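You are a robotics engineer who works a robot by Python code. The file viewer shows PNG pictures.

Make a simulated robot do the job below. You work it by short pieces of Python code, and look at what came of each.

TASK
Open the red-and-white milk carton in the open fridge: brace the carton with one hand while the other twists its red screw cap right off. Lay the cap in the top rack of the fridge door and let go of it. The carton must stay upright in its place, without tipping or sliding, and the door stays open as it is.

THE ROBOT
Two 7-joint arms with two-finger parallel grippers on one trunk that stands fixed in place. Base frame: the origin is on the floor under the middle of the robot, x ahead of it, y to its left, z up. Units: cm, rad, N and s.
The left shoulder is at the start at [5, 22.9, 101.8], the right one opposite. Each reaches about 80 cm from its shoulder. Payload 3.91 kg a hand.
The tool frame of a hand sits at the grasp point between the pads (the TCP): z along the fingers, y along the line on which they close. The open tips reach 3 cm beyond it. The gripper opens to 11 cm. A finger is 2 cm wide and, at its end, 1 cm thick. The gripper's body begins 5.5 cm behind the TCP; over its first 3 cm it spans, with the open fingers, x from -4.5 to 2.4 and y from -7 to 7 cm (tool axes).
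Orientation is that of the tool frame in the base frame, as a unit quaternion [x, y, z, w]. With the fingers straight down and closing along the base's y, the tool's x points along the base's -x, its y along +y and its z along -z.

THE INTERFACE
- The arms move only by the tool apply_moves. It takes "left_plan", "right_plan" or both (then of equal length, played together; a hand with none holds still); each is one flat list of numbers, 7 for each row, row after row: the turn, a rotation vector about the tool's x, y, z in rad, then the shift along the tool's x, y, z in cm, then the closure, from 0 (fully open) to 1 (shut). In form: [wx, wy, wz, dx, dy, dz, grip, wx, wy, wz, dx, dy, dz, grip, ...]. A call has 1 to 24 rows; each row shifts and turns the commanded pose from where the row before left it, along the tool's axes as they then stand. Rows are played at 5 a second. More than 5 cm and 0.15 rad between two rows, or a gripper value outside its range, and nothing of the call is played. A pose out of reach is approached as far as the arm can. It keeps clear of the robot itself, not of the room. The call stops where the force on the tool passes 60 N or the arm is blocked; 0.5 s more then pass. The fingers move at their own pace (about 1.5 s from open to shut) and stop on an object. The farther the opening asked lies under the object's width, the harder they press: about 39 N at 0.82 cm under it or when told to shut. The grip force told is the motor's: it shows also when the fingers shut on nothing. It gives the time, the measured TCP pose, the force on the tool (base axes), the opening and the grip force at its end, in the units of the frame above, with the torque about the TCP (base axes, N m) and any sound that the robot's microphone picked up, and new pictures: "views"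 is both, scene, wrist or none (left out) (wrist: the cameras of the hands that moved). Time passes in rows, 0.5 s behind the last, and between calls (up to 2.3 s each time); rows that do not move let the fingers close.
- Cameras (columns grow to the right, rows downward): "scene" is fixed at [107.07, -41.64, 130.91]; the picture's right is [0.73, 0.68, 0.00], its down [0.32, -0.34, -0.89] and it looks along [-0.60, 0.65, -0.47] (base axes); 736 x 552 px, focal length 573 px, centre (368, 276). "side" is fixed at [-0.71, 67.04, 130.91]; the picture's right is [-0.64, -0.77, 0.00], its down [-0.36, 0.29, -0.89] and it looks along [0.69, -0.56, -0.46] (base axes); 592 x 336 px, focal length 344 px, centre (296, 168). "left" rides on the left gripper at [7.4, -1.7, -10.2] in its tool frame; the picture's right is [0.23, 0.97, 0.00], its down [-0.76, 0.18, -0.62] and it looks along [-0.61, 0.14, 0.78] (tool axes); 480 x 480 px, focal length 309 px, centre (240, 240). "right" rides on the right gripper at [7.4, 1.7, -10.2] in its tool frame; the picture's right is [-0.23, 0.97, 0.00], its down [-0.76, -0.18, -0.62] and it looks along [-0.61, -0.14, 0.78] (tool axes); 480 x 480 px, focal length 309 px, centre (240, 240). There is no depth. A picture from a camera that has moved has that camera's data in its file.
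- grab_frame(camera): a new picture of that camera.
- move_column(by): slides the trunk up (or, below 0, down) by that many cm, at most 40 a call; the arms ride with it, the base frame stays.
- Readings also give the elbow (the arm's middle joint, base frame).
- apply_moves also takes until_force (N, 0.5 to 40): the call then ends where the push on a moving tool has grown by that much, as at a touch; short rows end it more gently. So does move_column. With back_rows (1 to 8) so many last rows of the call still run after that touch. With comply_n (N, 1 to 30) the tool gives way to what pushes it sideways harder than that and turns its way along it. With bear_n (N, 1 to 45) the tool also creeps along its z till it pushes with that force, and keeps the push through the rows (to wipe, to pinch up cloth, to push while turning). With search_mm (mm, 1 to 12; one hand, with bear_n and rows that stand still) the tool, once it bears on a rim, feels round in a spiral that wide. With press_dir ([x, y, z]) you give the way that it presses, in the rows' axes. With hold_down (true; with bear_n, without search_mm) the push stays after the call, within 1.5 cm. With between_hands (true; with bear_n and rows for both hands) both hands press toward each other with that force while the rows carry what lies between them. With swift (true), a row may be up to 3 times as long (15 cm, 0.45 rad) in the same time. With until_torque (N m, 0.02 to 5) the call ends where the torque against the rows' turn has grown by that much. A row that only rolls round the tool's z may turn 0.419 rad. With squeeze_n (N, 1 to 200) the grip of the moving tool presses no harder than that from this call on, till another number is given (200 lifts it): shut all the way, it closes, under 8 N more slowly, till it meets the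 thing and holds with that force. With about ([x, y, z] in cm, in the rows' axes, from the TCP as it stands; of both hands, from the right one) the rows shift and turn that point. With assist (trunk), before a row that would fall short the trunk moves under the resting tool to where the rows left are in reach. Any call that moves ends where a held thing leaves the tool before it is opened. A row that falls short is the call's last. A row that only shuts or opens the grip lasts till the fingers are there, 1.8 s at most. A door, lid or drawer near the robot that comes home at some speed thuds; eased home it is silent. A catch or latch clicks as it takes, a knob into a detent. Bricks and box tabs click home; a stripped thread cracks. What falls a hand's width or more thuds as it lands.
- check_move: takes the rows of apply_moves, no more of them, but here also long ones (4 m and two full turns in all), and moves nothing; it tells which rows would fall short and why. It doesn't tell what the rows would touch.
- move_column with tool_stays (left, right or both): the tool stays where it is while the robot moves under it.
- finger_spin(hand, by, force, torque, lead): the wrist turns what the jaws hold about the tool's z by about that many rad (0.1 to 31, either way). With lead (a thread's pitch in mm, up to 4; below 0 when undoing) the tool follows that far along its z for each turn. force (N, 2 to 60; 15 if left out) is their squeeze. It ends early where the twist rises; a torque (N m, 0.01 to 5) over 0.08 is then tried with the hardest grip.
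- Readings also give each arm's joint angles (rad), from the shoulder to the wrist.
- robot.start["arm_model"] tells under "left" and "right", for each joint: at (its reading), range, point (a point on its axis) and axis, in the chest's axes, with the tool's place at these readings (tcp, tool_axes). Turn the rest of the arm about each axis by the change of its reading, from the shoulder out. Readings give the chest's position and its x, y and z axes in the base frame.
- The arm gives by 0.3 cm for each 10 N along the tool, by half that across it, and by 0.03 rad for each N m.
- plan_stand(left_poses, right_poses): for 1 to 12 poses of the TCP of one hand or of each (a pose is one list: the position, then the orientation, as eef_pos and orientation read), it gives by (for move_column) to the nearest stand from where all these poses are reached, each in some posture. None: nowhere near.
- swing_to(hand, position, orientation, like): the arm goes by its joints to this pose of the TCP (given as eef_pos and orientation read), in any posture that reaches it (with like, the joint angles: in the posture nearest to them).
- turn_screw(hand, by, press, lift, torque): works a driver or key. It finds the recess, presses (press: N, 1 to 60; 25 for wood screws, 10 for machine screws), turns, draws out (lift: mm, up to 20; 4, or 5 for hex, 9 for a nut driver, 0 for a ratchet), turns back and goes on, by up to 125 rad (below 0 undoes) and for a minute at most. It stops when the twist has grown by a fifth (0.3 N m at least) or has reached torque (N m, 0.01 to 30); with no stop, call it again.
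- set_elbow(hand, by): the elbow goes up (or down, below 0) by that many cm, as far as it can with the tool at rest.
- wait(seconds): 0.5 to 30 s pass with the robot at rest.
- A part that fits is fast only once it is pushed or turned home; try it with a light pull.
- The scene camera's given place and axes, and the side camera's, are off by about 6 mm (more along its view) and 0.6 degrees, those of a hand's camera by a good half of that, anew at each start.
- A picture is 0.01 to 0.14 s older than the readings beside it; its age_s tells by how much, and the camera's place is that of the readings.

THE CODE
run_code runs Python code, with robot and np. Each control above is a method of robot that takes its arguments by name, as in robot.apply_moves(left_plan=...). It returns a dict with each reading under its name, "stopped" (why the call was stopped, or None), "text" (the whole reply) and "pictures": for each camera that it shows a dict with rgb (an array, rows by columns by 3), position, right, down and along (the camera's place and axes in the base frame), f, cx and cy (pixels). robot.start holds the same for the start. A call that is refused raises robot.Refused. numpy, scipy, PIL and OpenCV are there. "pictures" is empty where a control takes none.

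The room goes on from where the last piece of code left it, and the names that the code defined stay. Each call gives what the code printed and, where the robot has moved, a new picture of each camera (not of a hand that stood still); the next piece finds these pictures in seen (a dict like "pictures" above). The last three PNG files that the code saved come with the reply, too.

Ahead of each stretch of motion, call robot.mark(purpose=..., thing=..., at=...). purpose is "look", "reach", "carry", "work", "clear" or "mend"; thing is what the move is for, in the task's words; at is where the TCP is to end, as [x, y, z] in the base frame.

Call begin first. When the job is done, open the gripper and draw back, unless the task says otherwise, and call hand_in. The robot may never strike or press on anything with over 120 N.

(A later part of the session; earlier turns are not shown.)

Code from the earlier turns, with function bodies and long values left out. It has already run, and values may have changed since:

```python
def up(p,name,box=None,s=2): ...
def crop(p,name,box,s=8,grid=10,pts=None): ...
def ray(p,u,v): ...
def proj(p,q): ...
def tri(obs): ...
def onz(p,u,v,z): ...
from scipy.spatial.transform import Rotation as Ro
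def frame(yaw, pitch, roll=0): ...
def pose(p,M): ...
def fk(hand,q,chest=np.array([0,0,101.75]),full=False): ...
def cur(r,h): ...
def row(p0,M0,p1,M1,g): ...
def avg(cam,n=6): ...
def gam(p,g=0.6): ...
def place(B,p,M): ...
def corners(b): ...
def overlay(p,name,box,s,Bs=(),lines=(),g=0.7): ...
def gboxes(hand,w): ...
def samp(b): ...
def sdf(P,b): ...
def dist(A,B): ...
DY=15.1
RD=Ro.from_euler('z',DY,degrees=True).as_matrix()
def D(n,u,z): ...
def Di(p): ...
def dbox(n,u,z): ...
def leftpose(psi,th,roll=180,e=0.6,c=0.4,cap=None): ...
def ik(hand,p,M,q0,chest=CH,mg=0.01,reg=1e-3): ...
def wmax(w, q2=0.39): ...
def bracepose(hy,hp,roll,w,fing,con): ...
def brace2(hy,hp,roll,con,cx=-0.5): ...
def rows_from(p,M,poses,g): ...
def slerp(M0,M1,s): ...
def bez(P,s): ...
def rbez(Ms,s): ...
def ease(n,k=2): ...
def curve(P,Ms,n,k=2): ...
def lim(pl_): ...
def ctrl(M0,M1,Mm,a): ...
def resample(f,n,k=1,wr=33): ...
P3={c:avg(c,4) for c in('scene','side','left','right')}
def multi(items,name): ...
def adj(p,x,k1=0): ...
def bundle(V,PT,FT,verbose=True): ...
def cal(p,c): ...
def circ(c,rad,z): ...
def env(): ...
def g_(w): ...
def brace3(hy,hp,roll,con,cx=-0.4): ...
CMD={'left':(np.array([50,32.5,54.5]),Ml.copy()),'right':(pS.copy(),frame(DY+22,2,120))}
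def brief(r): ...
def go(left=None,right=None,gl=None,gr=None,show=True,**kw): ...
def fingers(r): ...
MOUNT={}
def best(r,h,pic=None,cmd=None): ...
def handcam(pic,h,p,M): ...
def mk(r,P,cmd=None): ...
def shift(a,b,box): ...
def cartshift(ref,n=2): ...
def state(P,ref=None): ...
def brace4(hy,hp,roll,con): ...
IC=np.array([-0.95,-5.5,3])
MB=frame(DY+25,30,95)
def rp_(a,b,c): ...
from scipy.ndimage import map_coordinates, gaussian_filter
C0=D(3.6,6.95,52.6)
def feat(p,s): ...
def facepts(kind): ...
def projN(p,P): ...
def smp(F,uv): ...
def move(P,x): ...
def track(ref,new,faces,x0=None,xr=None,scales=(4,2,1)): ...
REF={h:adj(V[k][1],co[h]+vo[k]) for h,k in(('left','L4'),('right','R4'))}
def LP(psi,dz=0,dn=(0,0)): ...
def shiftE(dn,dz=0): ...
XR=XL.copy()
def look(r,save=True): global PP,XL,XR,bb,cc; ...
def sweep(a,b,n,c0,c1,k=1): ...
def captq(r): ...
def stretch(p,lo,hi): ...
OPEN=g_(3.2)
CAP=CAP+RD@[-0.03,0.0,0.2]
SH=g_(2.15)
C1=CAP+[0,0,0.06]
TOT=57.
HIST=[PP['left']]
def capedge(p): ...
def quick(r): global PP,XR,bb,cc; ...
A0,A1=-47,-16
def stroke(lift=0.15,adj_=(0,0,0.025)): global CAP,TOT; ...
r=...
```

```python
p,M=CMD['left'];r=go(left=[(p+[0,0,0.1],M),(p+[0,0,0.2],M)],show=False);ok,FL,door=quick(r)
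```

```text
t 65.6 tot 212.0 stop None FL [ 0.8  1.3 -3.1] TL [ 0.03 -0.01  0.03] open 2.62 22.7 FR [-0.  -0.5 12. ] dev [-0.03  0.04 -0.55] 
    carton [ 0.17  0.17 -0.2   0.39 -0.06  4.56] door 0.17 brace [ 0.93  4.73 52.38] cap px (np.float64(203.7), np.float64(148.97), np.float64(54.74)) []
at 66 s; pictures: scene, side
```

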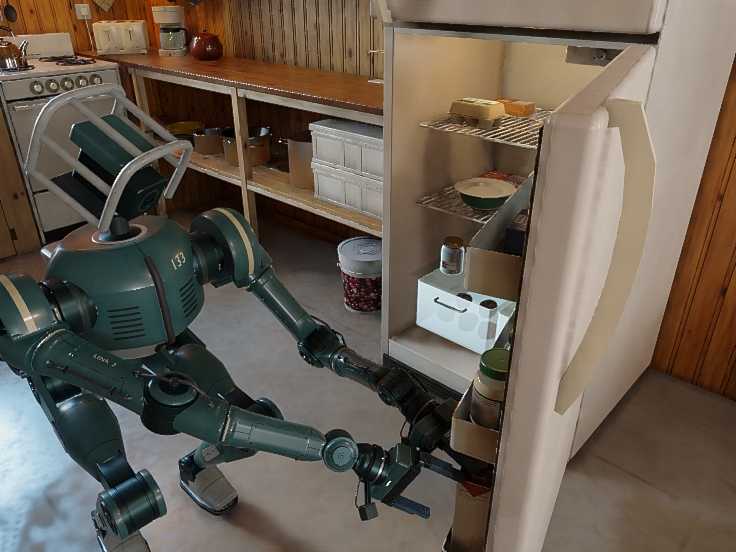

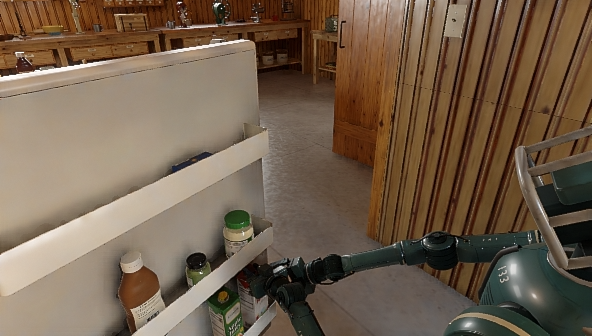

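```python
def run(n):
    global r,ok,FL,door
    for i in range(n):
        ce=capedge(PP['left'])
        r=stroke(lift=0.28,adj_=(np.clip((0.12-door)*0.3,-.04,.04),0,np.clip(0.03+(ce[0]-208)*0.02,-0.08,0.1)));ok,FL,door=quick(r)
        if not ok or capedge(PP['left'])[2]-ce[2]>2.5 or FL[2]>-0.9: break
    multi([(gam(HIST[-2],0.5),(160,130,300,240),5),(gam(PP['left'],0.5),(160,130,300,240),5)],'a.png')
run(4)
```

```text
t 70.2 tot 243.0 stop None FL [-0.3 -1.9 -6. ] TL [-0.03  0.04 -0.01] open 2.62 22.7 FR [ 0.4 -1.1 11.9] dev [-0.08  0.13 -0.43] 
    carton [ 0.12  0.27 -0.17  0.24 -0.03  4.58] door 0.10 brace [ 0.99  4.63 52.38] cap px (np.float64(204.84), np.float64(149.12), np.float64(55.72)) []
t 75.6 tot 274.0 stop None FL [ 1.  -0.9  0. ] TL [ 0.   -0.02 -0.01] open 2.61 23.2 FR [-0.5  0.2 11.4] dev [ 0.02  0.1  -0.18] 
    carton [ 0.21  0.26 -0.19  0.27 -0.06  4.66] door 0.21 brace [ 0.88  4.66 52.37] cap px (np.float64(205.88), np.float64(144.68), np.float64(61.2)) []
at 76 s; pictures: scene, side, a.png
```

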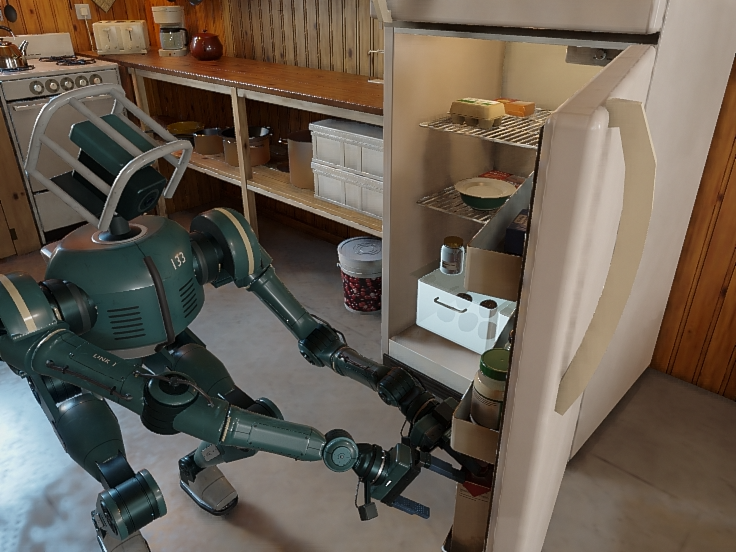

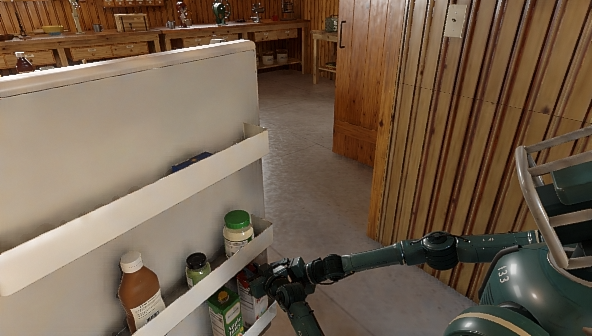

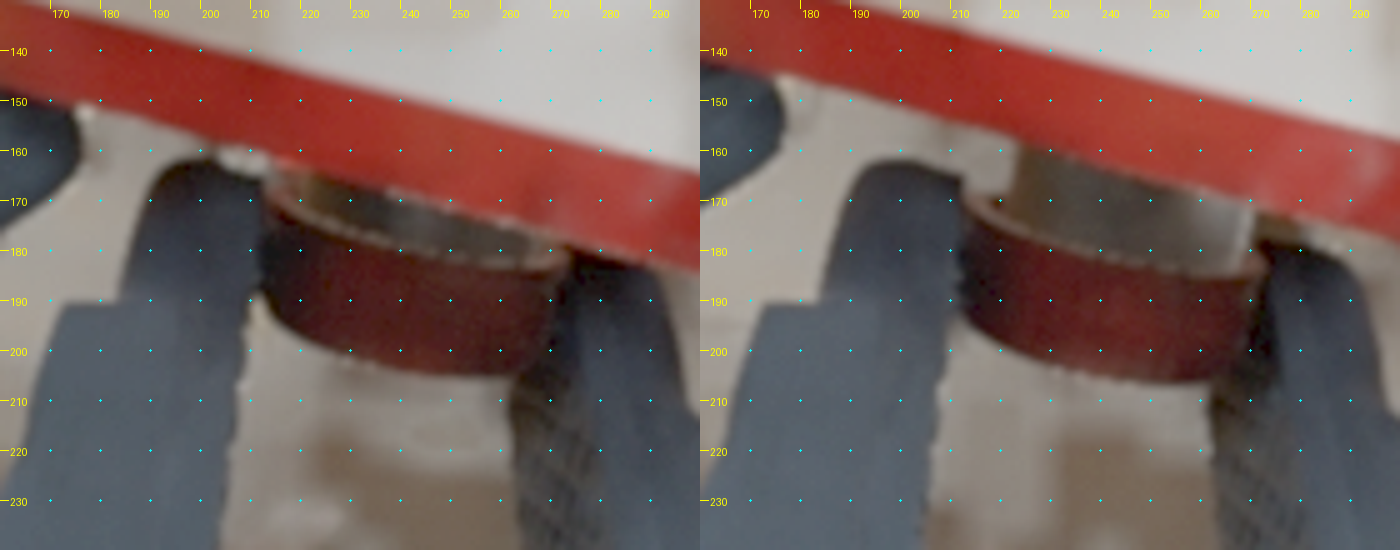

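```python
p,M=CMD['left'];GR=place(gboxes('right',11),*cur(bb,'right'))
for dz in(0.5,1.1): 
    G=place(gboxes('left',2.6),bb['left_eef_pos']+[0,0,dz],M);print(dist(G,shiftE(0.2,-0.1)),dist(G,GR))
robot.mark(purpose='carry',thing='red screw cap',at=list(map(float,bb['left_eef_pos']+[0,0,1.1])))
r=go(left=[(p+[0,0,dz],M) for dz in(0.2,0.5,0.85,1.1)],show=False);ok,FL,door=quick(r)
multi([(gam(PP['left'],0.5),(150,100,310,240),5),(gam(PP['scene'],0.5),(440,440,510,510),10)],'a.png')
```

```text
(1.94, 'box', 'mid1') (1.03, 'fin-', 'tip-')
(1.83, 'box', 'mid1') (1.04, 'body', 'body')
t 76.7 tot 274.0 stop None FL [ 0.1 -0.2  0.1] TL [-0.01  0.   -0.02] open 2.61 23.2 FR [-0.7 -0.2 12.8] dev [-0.09  0.05 -0.2 ] 
    carton [ 0.21  0.23 -0.18  0.24 -0.08  4.74] door 0.21 brace [ 0.87  4.65 52.37] cap px (np.float64(204.81), np.float64(171.82), np.float64(32.98)) []
at 77 s; pictures: scene, left, side, a.png
```

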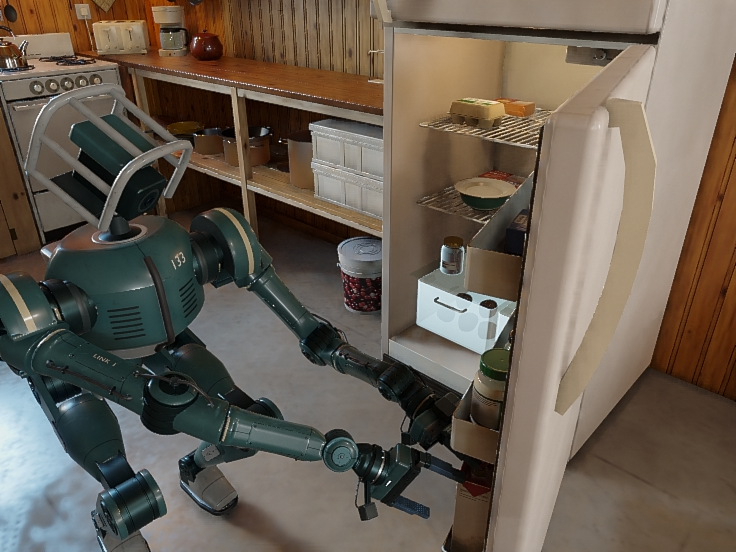

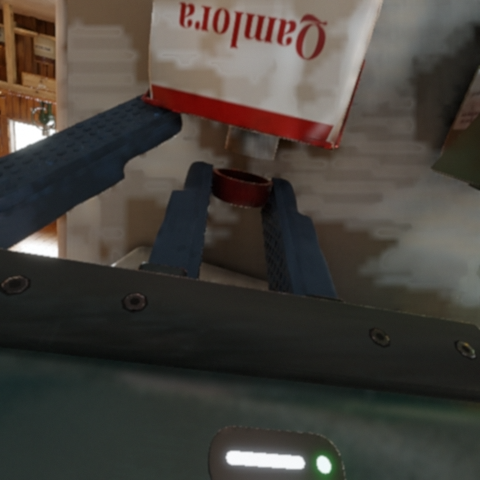

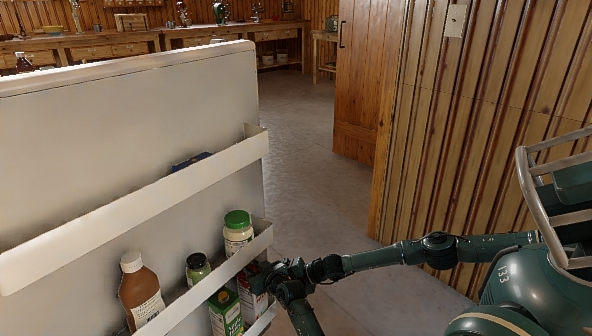

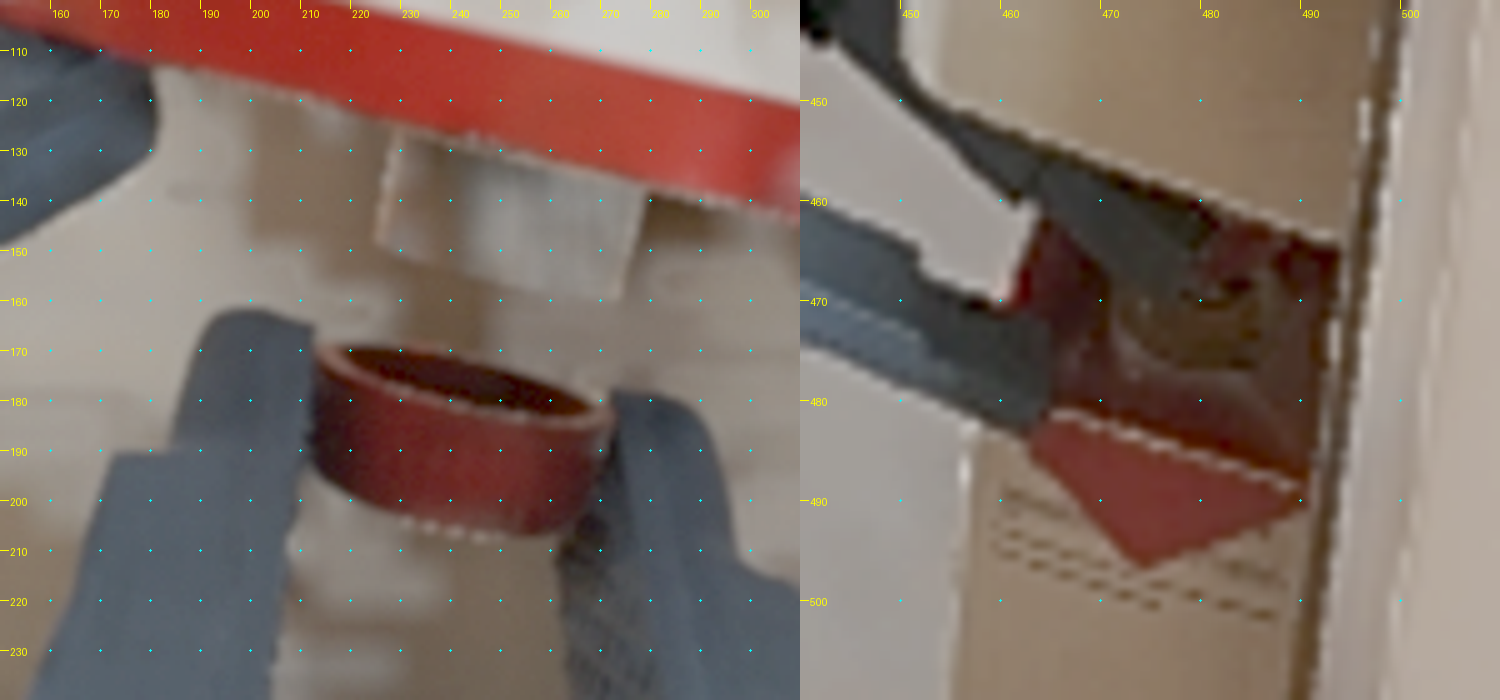

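```python
scc,sdc=cal(P3['scene'],'scene'),cal(P3['side'],'side')
for k,o in {'TFF':[(scc,466.5,244),(sdc,268,129.5)],'BFF':[(scc,463.5,290),(sdc,268.7,153)]}.items():
    x,e=tri(o);print(k,Di(x),e)
def onn(p,u,v,n):
    o,d_=ray(p,u,v);o=Di(o);d_=RD.T@d_;return o+d_*(n-o[0])/d_[0]
print('rim',onn(sdc,0,255,-0.1),onn(sdc,100,207.7,-0.1),'bottom',onn(sdc,4,296,-0.1),'back',onn(sdc,245,123,8.45),'door top',onn(sdc,245,40,10),onn(sdc,0,78,10))
for n in(3,4,5): print('box scene',onn(scc,505.5,227,n),onn(scc,522,209,n))
for n in(7,8): print('box side',onn(sdc,172,165,n),onn(sdc,206,151.5,n))
TOP={'top':dbox([-0.15,8.45],[-0.1,59.4],[92.1,99.1])}
overlay(sdc,'a.png',(0,100,290,310),5,[TOP],[],0.7)
overlay(scc,'b.png',(450,150,560,320),7,[TOP],[],0.55)
# cap in the hand
pl_=cal(cc['left'],'left');pt,Mt=cur(bb,'left')
a=ray(pl_,212.5,170.5)[1];b=ray(pl_,272.5,182.5)[1];m=(a+b)/np.linalg.norm(a+b);dist_=1.28/np.sin(np.arccos(a@b)/2);print('cap rim centre in tool',Mt.T@(pl_['position']+m*dist_-pt))
```

```text
TFF [-0.13  0.49 99.01] [array([ 0.3, -0.1]), array([0.1, 0.1])]
BFF [ 0.18  0.14 92.1 ] [array([ 0.8, -0.3]), array([0.4, 0.2])]
rim [-0.1  58.07 98.71] [-0.1  44.22 98.87] bottom [-0.1  59.7  92.36] back [ 8.45 -0.03 98.89] door top [ 10.    -3.87 119.71] [ 10.    48.05 119.64]
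box scene [ 3.    8.36 99.2 ] [ 3.   17.94 98.76]
box scene [  4.     4.15 100.95] [  4.    13.21 100.53]
box scene [  5.    -0.06 102.69] [  5.     8.47 102.29]
box side [ 7.   25.08 96.87] [ 7.   15.43 96.52]
box side [ 8.   24.45 96.32] [ 8.   14.63 95.97]
cap rim centre in tool [ 1.24 -0.09  1.82]
at 77 s; pictures: a.png, b.png
```

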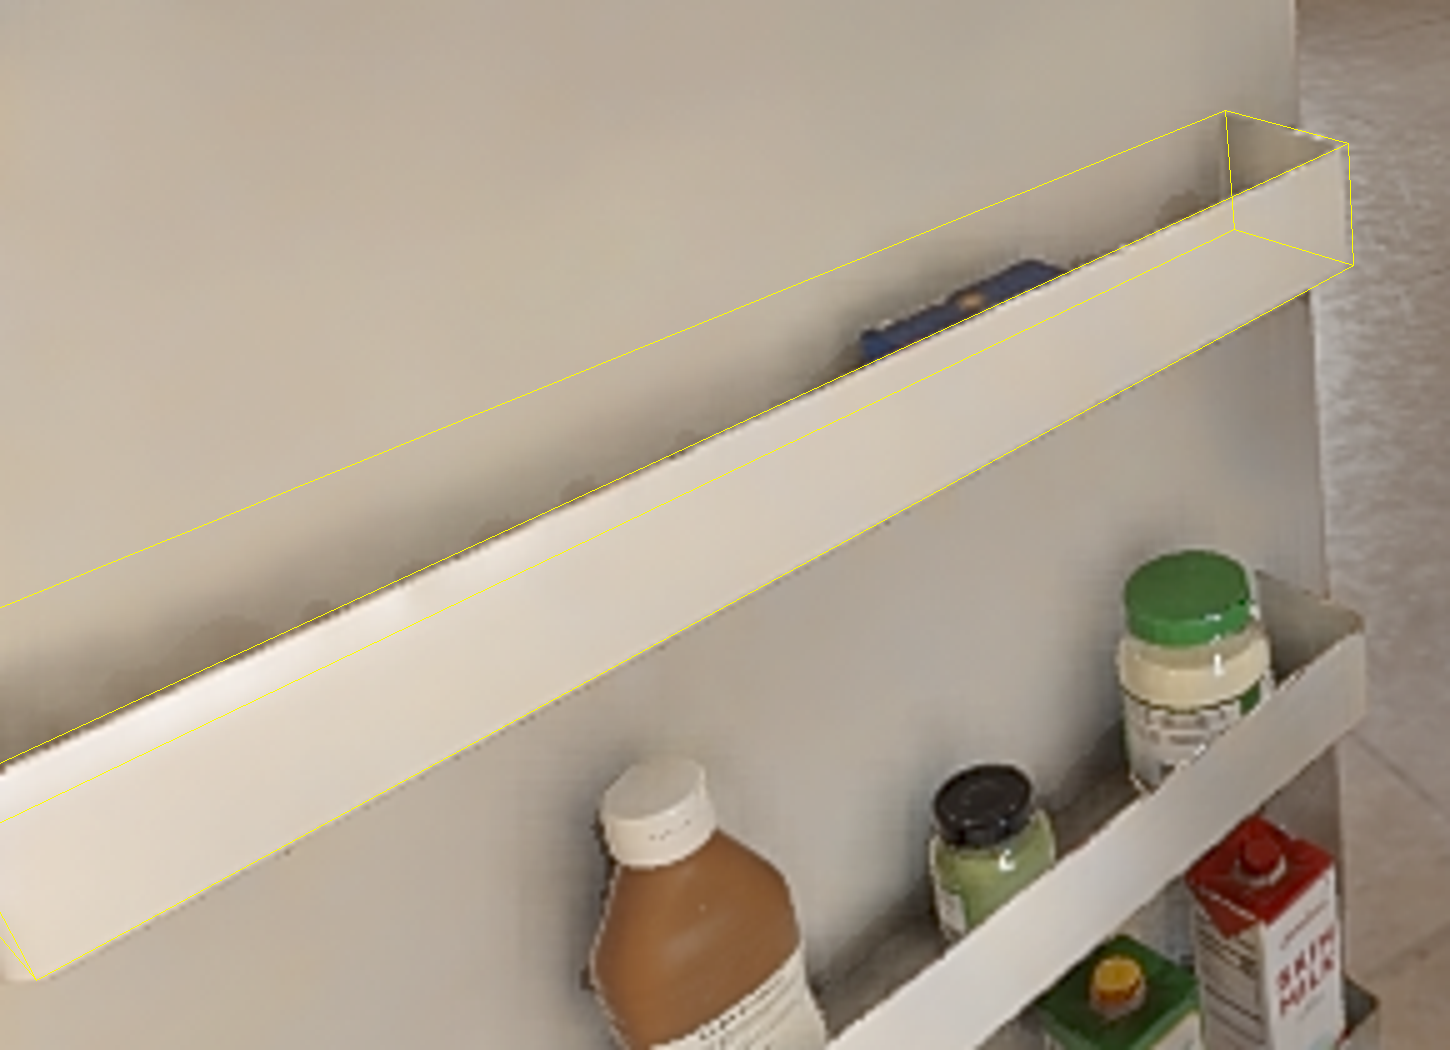

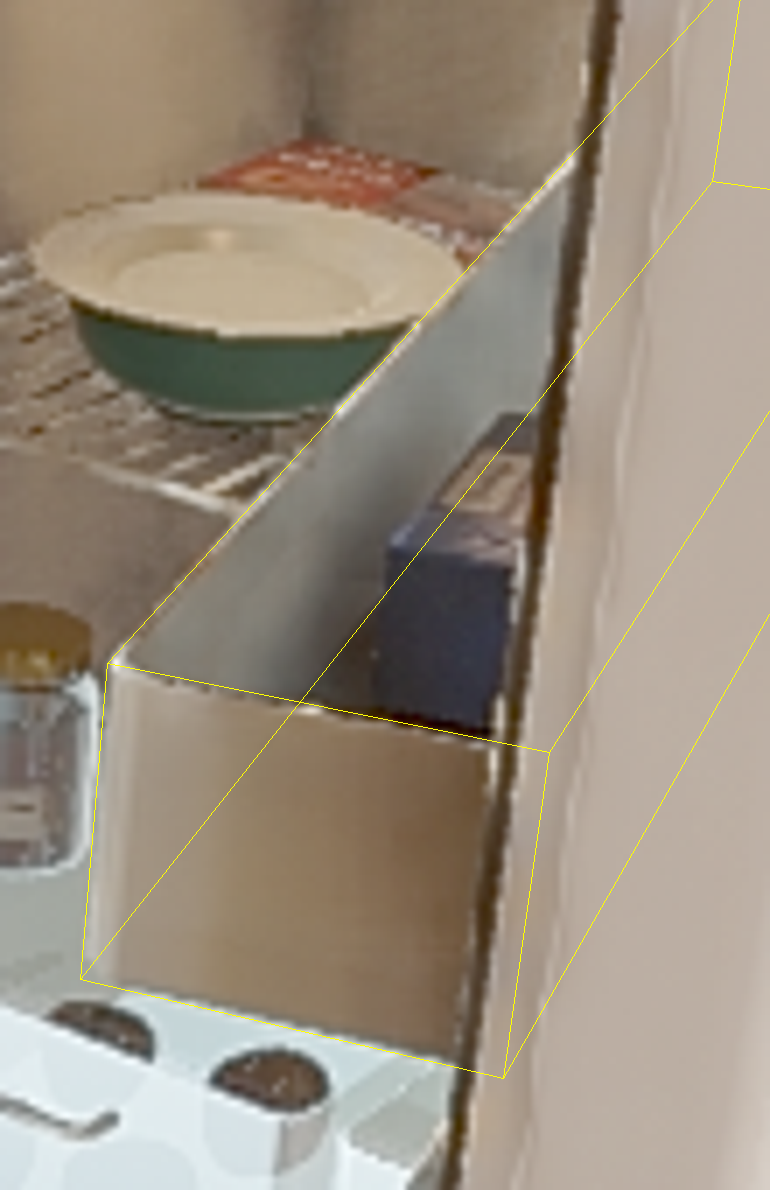

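```python
ds=0.21
ET={'wall':dbox([-0.15+ds,0.35+ds],[-0.1,16],[92.1,99.1]),'end':dbox([ds,8.45+ds],[-0.1,0.4],[92.1,99.1]),'panel':dbox([8.4+ds,15],[-4,30],[85,119.7]),'butter':dbox([1,7.5],[15,25.5],[92.4,97])}
def placepose(th,n,u,z):
    M=frame(DY,th,180);return D(n,u,z)-M@[0.95,0,3.03],M
for th in(55,58,61,64):
    print(th,[(n,)+dist(place(gboxes('left',4),*placepose(th,n,7.5,92.45)),ET) for n in(5,5.3,5.6,5.9)])
offL=bb['left_eef_pos']-CMD['left'][0];CMD['left']=(bb['left_eef_pos'].copy(),CMD['left'][1])
p0,M0=CMD['left'];pOut=D(-8,10,57.5);MOut=frame(DY-14,19,180)
N=18
cl=curve([p0,p0+RD@[-4,1.8,0],pOut],[M0,MOut],12,2);cl+=[cl[-1]]*(N-12)
cr=[rp_(1.1,4.62,51.52),rp_(1.15,4.62,51.7),rp_(1.22,4.62,52.0),rp_(1.27,4.6,52.4),rp_(1.15,4.5,52.9)]
pRest=np.array([52,-2,54.]);MRest=frame(22,25,110)
cr+=curve([cr[-1][0],cr[-1][0]+[-3,-3,2.5],pRest+[4,9,0],pRest],[MB,MRest],N-5,2)
EA={**shiftE(ds),'milk':dbox([0.4,7.2],[3.7,10.6],[31,52.58]),'neck':dbox([2.7,5],[6,8.3],[52,53.85])}
for a,b in zip(cl,cr):
    A=place(gboxes('left',2.6),*a);B=place(gboxes('right',11),*b);print(dist(A,EA),dist(B,EA),dist(A,B))
lp=rows_from(*CMD['left'],cl,SH);rp=rows_from(*CMD['right'],cr,0);print(lim(lp),lim(rp),robot.check_move(left_plan=lp,right_plan=rp)['text'])
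print(robot.plan_stand(left_poses=[pose(*placepose(60,5.5,7.5,92.45)),pose(*placepose(60,2,7.5,101))])['text'])
```

```text
55 [(5, -0.42, 'car+', 'wall'), (5.3, -0.18, 'car-', 'wall'), (5.6, -0.09, 'body', 'wall'), (5.9, -0.27, 'body', 'wall')]
58 [(5, -0.01, 'car+', 'wall'), (5.3, 0.11, 'body', 'wall'), (5.6, -0.05, 'body', 'wall'), (5.9, -0.13, 'body', 'wall')]
61 [(5, 0.32, 'body', 'wall'), (5.3, 0.17, 'body', 'wall'), (5.6, 0.13, 'body', 'wall'), (5.9, 0.13, 'body', 'wall')]
64 [(5, 0.41, 'body', 'wall'), (5.3, 0.4, 'body', 'wall'), (5.6, 0.41, 'body', 'wall'), (5.9, 0.53, 'body', 'wall')]
(0.43, 'tip+', 'neck') (-0.8, 'tip-', 'milk') (1.05, 'body', 'body')
(0.43, 'tip-', 'neck') (-0.79, 'tip-', 'milk') (1.18, 'body', 'body')
(0.66, 'tip-', 'neck') (-0.6, 'tip-', 'milk') (1.54, 'tip-', 'tip-')
(1.19, 'tip+', 'neck') (-0.23, 'tip-', 'milk') (1.37, 'tip-', 'tip-')
(1.88, 'tip-', 'milk') (0.26, 'tip-', 'milk') (1.58, 'body', 'box')
(1.99, 'tip+', 'milk') (0.52, 'tip-', 'milk') (1.79, 'body', 'box')
(2.39, 'tip+', 'milk') (1.1, 'tip-', 'milk') (2.27, 'body', 'box')
(3.14, 'tip+', 'milk') (2.7, 'tip-', 'milk') (3.11, 'body', 'box')
(4.09, 'tip+', 'milk') (4.76, 'tip-', 'milk') (4.29, 'body', 'box')
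(5.14, 'tip+', 'milk') (6.77, 'tip-', 'mid0') (5.75, 'body', 'box')
(5.88, 'tip+', 'milk') (7.85, 'tip-', 'mid0') (7.44, 'body', 'box')
(6.27, 'tip+', 'milk') (9.72, 'tip-', 'mid0') (9.42, 'body', 'box')
(6.27, 'tip+', 'milk') (12.1, 'tip-', 'mid0') (11.6, 'body', 'box')
(6.27, 'tip+', 'milk') (14.77, 'tip-', 'mid0') (13.85, 'body', 'box')
(6.27, 'tip+', 'milk') (17.6, 'tip-', 'mid0') (16.13, 'body', 'box')
(6.27, 'tip+', 'milk') (20.51, 'tip-', 'mid0') (18.46, 'body', 'box')
(6.27, 'tip+', 'milk') (22.46, 'tip-', 'mid0') (20.03, 'body', 'box')
(6.27, 'tip+', 'milk') (23.43, 'tip-', 'mid0') (20.81, 'body', 'box')
(np.float64(0.006), np.float64(1.14)) (np.float64(0.046), np.float64(2.78)) right hand would fall short: row 11, 12, 13, 15, 17 (row 11: joint 5, 7 at its end (1 is at the shoulder); short by 2.2 cm and 0.052 rad; another posture of the arm reaches the last pose; with assist the robot looks for a place from which the rows are in reach)
by: 40.0
at 77 s; pictures: scene, side
```

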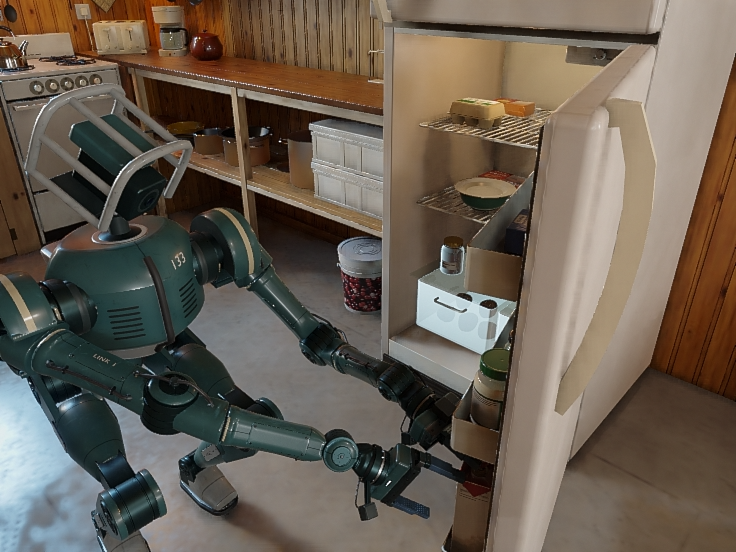

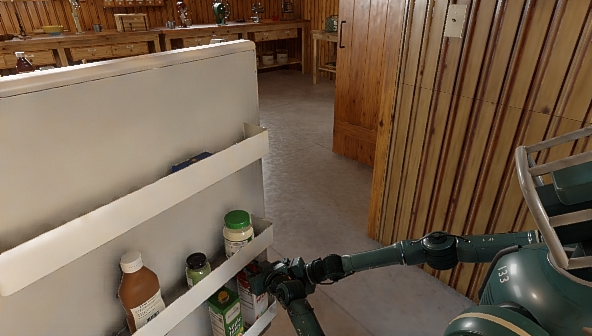

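```python
base=cr[:5];good=[]
for pr_ in([54,4,52],[54,2,56],[56,0,50]):
  for ypr in((45,30,95),(40,40,95),(55,30,95),(55,35,80),(40,30,70),(30,25,60),(50,20,70)):
    c_=base+curve([base[-1][0],base[-1][0]+[-3,-3,2.5],np.array(pr_)+[3,6,0],np.array(pr_,float)],[MB,frame(*ypr)],N-5,2)
    t=robot.check_move(left_plan=lp,right_plan=rows_from(*CMD['right'],c_,0))['text']
    print(pr_,ypr,min(dist(place(gboxes('left',2.6),*a),place(gboxes('right',11),*b)) for a,b in zip(cl[5:],c_[5:])),t[:110])
for th in(64,66,68,70):
    print(th,[(n,)+dist(place(gboxes('left',4),*placepose(th,n,7.5,92.45)),ET) for n in(4.4,4.8,5.2,5.6)])
```

```text
[54, 4, 52] (45, 30, 95) (1.83, 'body', 'box') every row is in reach
[54, 4, 52] (40, 40, 95) (1.8, 'body', 'box') every row is in reach
[54, 4, 52] (55, 30, 95) (1.86, 'body', 'box') every row is in reach
[54, 4, 52] (55, 35, 80) (1.86, 'body', 'box') every row is in reach
[54, 4, 52] (40, 30, 70) (1.84, 'body', 'box') every row is in reach
[54, 4, 52] (30, 25, 60) (1.82, 'body', 'box') right hand would fall short: row 12, 13, 14, 15, 16, 18 (row 12: joint 5, 7 at its end (1 is at the shoulder);
[54, 4, 52] (50, 20, 70) (1.89, 'body', 'box') every row is in reach
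[54, 2, 56] (45, 30, 95) (1.83, 'body', 'box') every row is in reach
[54, 2, 56] (40, 40, 95) (1.8, 'body', 'box') every row is in reach
[54, 2, 56] (55, 30, 95) (1.86, 'body', 'box') every row is in reach
[54, 2, 56] (55, 35, 80) (1.86, 'body', 'box') every row is in reach
[54, 2, 56] (40, 30, 70) (1.84, 'body', 'box') every row is in reach
[54, 2, 56] (30, 25, 60) (1.82, 'body', 'box') right hand would fall short: row 13, 14, 15, 16, 17 (row 13: joint 5 at its end (1 is at the shoulder); short 
[54, 2, 56] (50, 20, 70) (1.88, 'body', 'box') every row is in reach
[56, 0, 50] (45, 30, 95) (1.85, 'body', 'box') every row is in reach
[56, 0, 50] (40, 40, 95) (1.81, 'body', 'box') every row is in reach
[56, 0, 50] (55, 30, 95) (1.87, 'body', 'box') every row is in reach
[56, 0, 50] (55, 35, 80) (1.88, 'body', 'box') every row is in reach
[56, 0, 50] (40, 30, 70) (1.85, 'body', 'box') every row is in reach
[56, 0, 50] (30, 25, 60) (1.83, 'body', 'box') right hand would fall short: row 12, 13, 14, 15, 16, 17 (row 12: joint 5 at its end (1 is at the shoulder); sh
[56, 0, 50] (50, 20, 70) (1.9, 'body', 'box') every row is in reach
64 [(4.4, 0.29, 'car-', 'wall'), (4.8, 0.48, 'body', 'wall'), (5.2, 0.4, 'body', 'wall'), (5.6, 0.41, 'body', 'wall')]
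66 [(4.4, 0.55, 'car+', 'wall'), (4.8, 0.57, 'body', 'wall'), (5.2, 0.57, 'body', 'wall'), (5.6, 0.64, 'body', 'wall')]
68 [(4.4, 0.75, 'body', 'wall'), (4.8, 0.73, 'body', 'wall'), (5.2, 0.75, 'body', 'wall'), (5.6, 0.92, 'body', 'wall')]
70 [(4.4, 0.89, 'body', 'wall'), (4.8, 0.89, 'body', 'wall'), (5.2, 0.98, 'body', 'wall'), (5.6, 0.91, 'box', 'panel')]
at 77 s; pictures: scene, side
```

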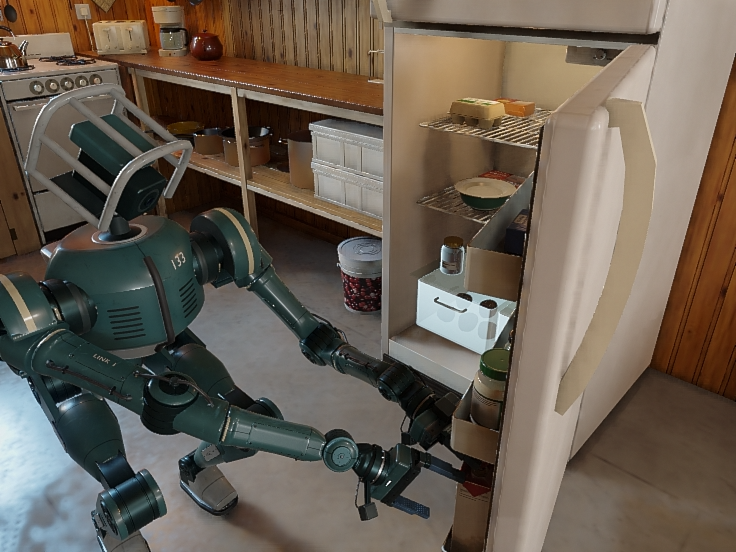

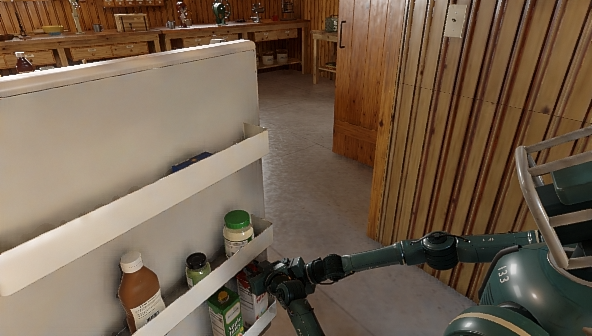

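```python
pRest=np.array([54,2,54.])
cr=base+curve([base[-1][0],base[-1][0]+[-3,-3.5,2.5],pRest+[3,6,0],pRest],[MB,frame(48,32,95)],N-5,2)
t=robot.check_move(left_plan=lp,right_plan=rows_from(*CMD['right'],cr,0))['text'];print(t)
if t.startswith('every'):
    robot.mark(purpose='carry',thing='red screw cap',at=list(map(float,pOut)))
    r=go(cl,cr,SH,0)
    PP={c:avg(c,3) for c in('scene','left','right')};bb,cc=mk(r,PP);state(PP)
    print(track(REF['right'],cal(cc['right'],'right'),['front','free'],XR))
    multi([(gam(P3['scene'],0.5),(430,430,510,552),7),(gam(PP['scene'],0.5),(430,430,510,552),7)],'a.png')
```

```text
every row is in reach
t=81.4 stop=None
 l nuz=[-7.86 10.02 57.54] dev=[0.14 0.02 0.04] rot=[ 0.12 -0.23 -0.55] F=[ 0.4 -0.4  0.2] T=[ 0.05  0.02 -0.02] open=2.61 grip=23.1 q=[ 0.27  0.43 -0.21  1.92  0.07 -0.89  0.43]
 r nuz=[-18.75 -12.94  54.05] dev=[-0.15 -0.04  0.05] rot=[-0.07 -0.14  0.01] F=[ 0.4 -0.6  0. ] T=[-0.01 -0.01  0.01] open=11.02 grip=0.0 q=[ 1.22  0.54 -1.57  1.73 -2.53  0.56  2.42]
 left joints allow a turn about the tool's z of: [5.236, -0.349] | right joints allow a turn about the tool's z of: [1.396, -6.109] | chest position: [0.06, -0.02, 78.07]
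door [2.18 0.06 0.97] mayo [1.3  0.6  0.96] fridge [0. 0. 1.] cap [1.31 0.07 0.47] flap [ 2.46 -0.18  0.95]
(array([ 0.17,  0.35, -0.13, -0.64,  0.3 ,  4.47]), np.float64(0.75))
at 81 s; pictures: scene, right, left, side, a.png
```

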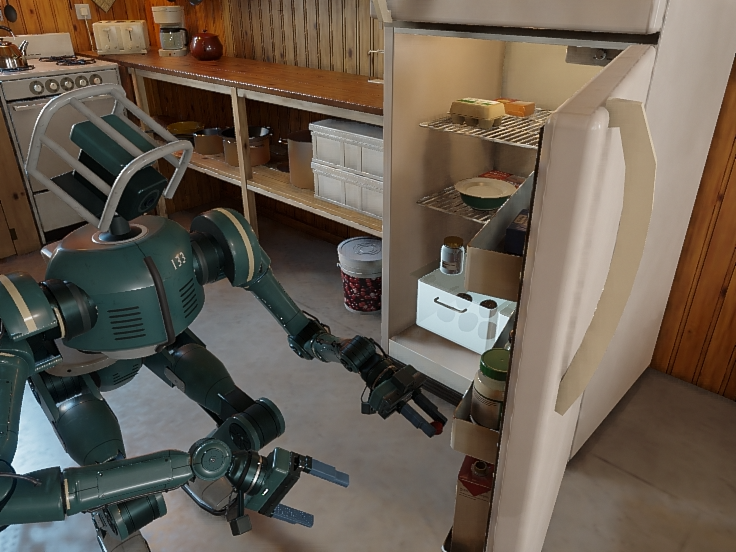

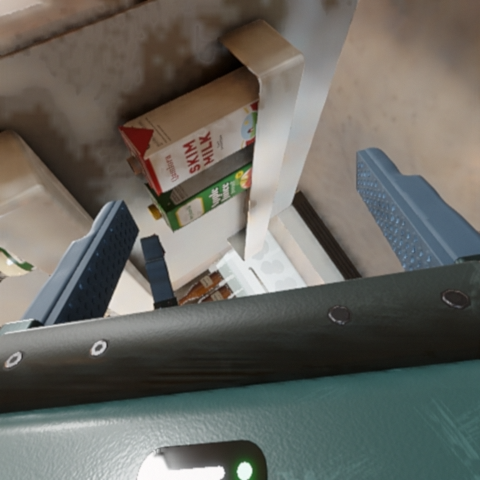

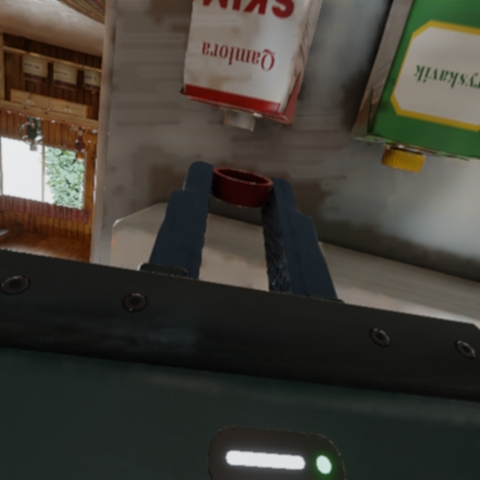

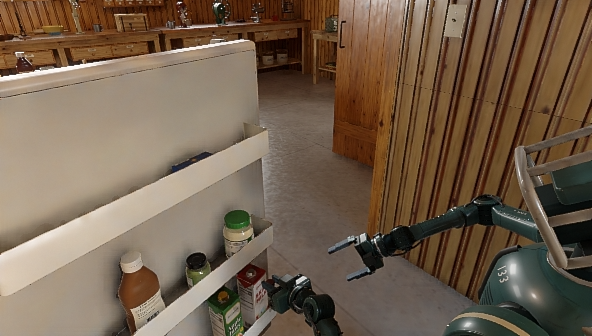

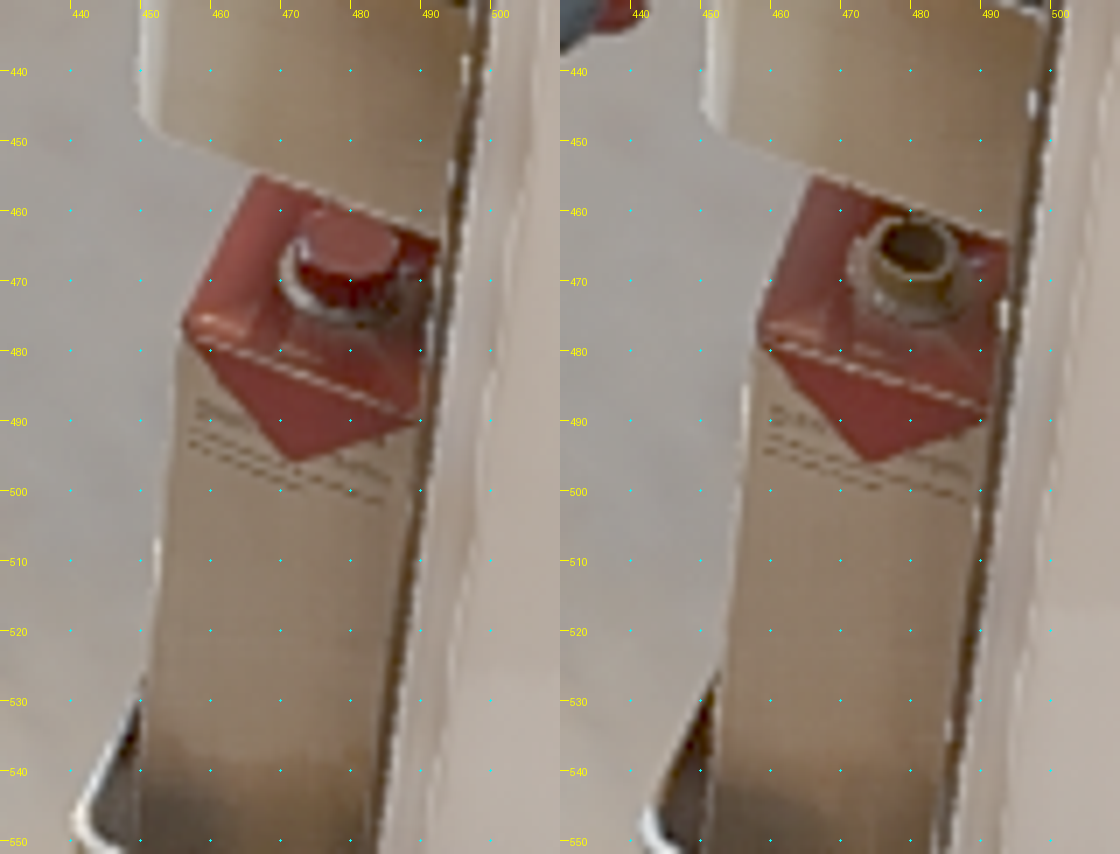

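```python
PCART=PP
robot.mark(purpose='carry',thing='red screw cap',at=list(map(float,placepose(67,5.1,7.8,92.45)[0])))
r=robot.move_column(by=39)
for h in CMD: CMD[h]=(CMD[h][0]+[0,0,39],CMD[h][1])
brief(r)
```

```text
t=86.8 stop=None
 l nuz=[-7.8  10.11 96.51] dev=[0.2  0.11 0.01] rot=[ 0.18 -0.08 -0.39] F=[ 0.4 -1.1 -0.2] T=[-0.02 -0.   -0.03] open=2.61 grip=23.0 q=[ 0.27  0.44 -0.21  1.92  0.07 -0.89  0.44]
 r nuz=[-18.64 -13.01  93.08] dev=[-0.04 -0.11  0.08] rot=[-0.23 -0.1   0.12] F=[ 0.6  0.3 -0.2] T=[0.01 0.02 0.03] open=11.02 grip=0.1 q=[ 1.23  0.54 -1.58  1.73 -2.53  0.55  2.42]
 chest position: [0.05, -0.04, 117.02]
at 87 s; pictures: scene, right, left, side
```

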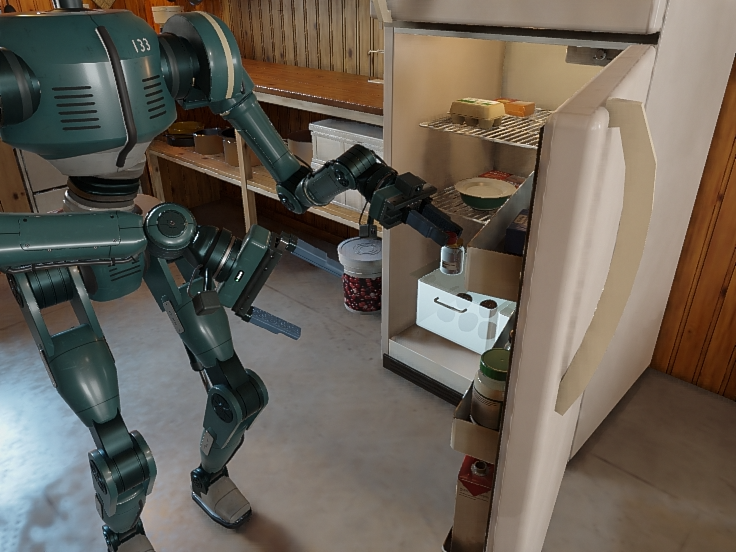

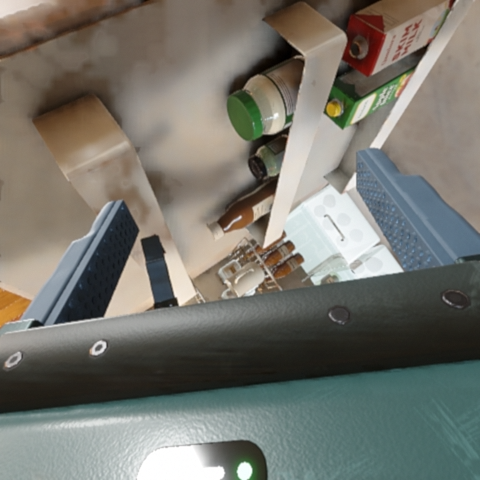

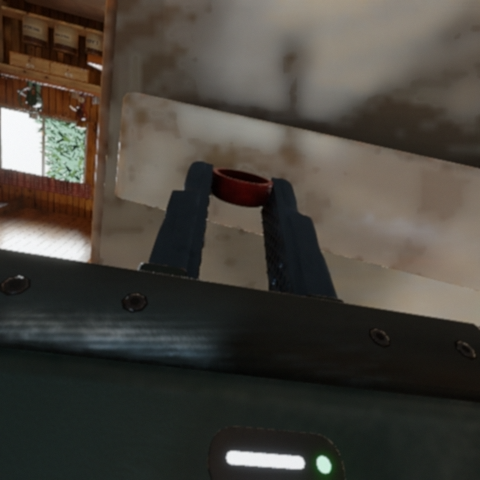

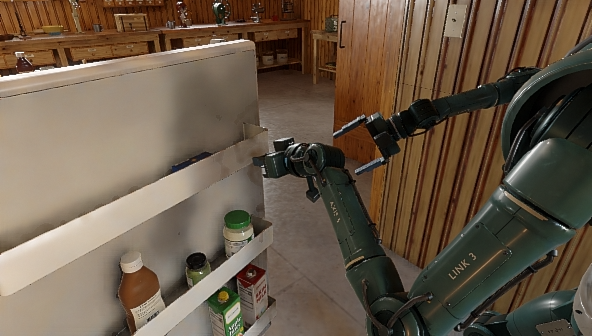

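```python
def best(r,h,pic=None,cmd=None):
    p,M=cur(r,h);pf,Mf=fk(h,r[h+'_joint angles'],np.array([0.03,0.03,r['chest position'][2]]))
    ps=[p,p,pf];Ms=[M,M,Mf]
    if pic is not None:
        Mc=np.c_[pic['right'],pic['down'],pic['along']]@MOUNT[h][1].T;Ms.append(Mc);ps.append(pic['position']-M@MOUNT[h][0])
    if cmd is not None: ps+= [cmd[0]];Ms+=[cmd[1]]
    return np.mean(ps,0),Ro.from_matrix(Ms).mean().as_matrix()
PP={c:avg(c,3) for c in('scene','left','right')};bb,cc=mk(r,PP);pl_=cal(cc['left'],'left');PLa=pl_
print('rim',onn(pl_,165,210,0.05),onn(pl_,400,270,0.05),'bottom',onn(pl_,300,129,0.3))
CMD['left']=cur(bb,'left');p0,M0=CMD['left'];TIP=np.array([0.95,0,3.03]);t0=Di(p0+M0@TIP);print(t0)
MP=frame(DY,67,180)
def f(s):
    M=slerp(M0,MP,min(1,s/0.85));return D(*bez([t0,[-4.5,9.3,102.5],[2.5,7.8,104],[4.4,7.8,98]],s))-M@TIP,M
cl=resample(f,13,2,15)
print([dist(place(gboxes('left',2.6),*a),ET)[0] for a in cl])
lp=rows_from(p0,M0,cl,SH);print(lim(lp),robot.check_move(left_plan=rows_from(p0,M0,cl+[placepose(67,5.1,7.8,92.3)],SH))['text'])
```

```text
rim [ 0.05  3.99 99.03] [ 0.05 19.89 98.96] bottom [ 0.3  11.5  92.08]
[-5.4   9.47 94.61]
[4.21, 3.97, 3.46, 3.06, 2.89, 2.65, 2.47, 2.52, 2.51, 2.64, 3.03, 2.61, 2.43]
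(np.float64(0.11), np.float64(1.67)) every row is in reach
at 87 s; pictures: scene, side
```

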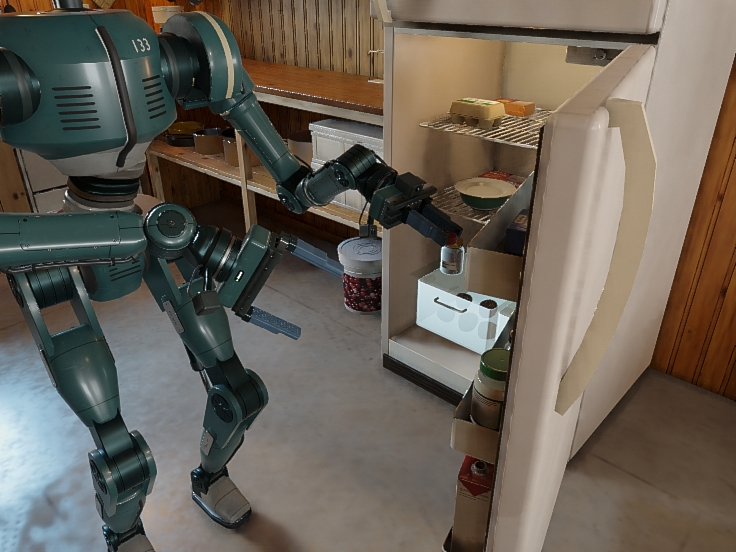

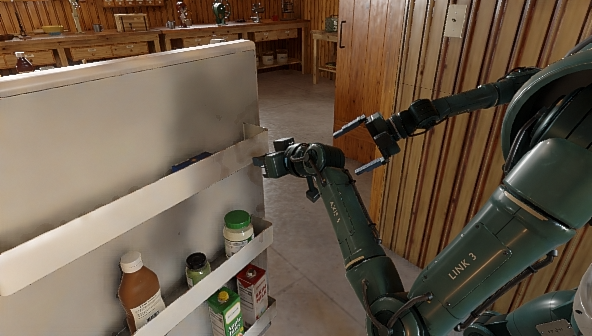

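```python
r=go(left=cl)
PP={c:avg(c,3) for c in('scene','left','right')};bb,cc=mk(r,PP);pl_=cal(cc['left'],'left')
pt,Mt=cur(bb,'left');print(Di(pt+Mt@TIP))
overlay(pl_,'a.png',(0,0,480,330),3,[{k:ET[k] for k in('wall','end','butter')}],[],0.6)
overlay(cal(cc['right'],'right'),'b.png',(0,60,240,330),4,[{k:ET[k] for k in('wall','end')}]+fingers(bb)[:1],[],0.7)
```

```text
t=89.6 stop=None
 l nuz=[  4.26   7.75 101.14] dev=[ 0.17 -0.05 -0.02] rot=[ 0.06 -0.17  0.05] F=[ 0.  -0.7 -0.8] T=[-0.04  0.    0.01] open=2.61 grip=22.9 q=[ 1.26  0.18 -0.33  0.73  0.26 -1.56  0.33]
 r nuz=[-18.64 -13.01  93.12] dev=[-0.04 -0.11  0.12] rot=[-0.23 -0.1   0.12] F=[ 1.1  0.2 -0.2] T=[-0.02  0.01  0.03] open=11.02 grip=0.0 q=[ 1.23  0.54 -1.58  1.73 -2.53  0.55  2.42]
 left joints allow a turn about the tool's z of: [3.491, -2.967] | chest position: [0.06, -0.04, 117.02]
[ 4.48  7.76 98.  ]
at 90 s; pictures: scene, left, side, a.png, b.png
```

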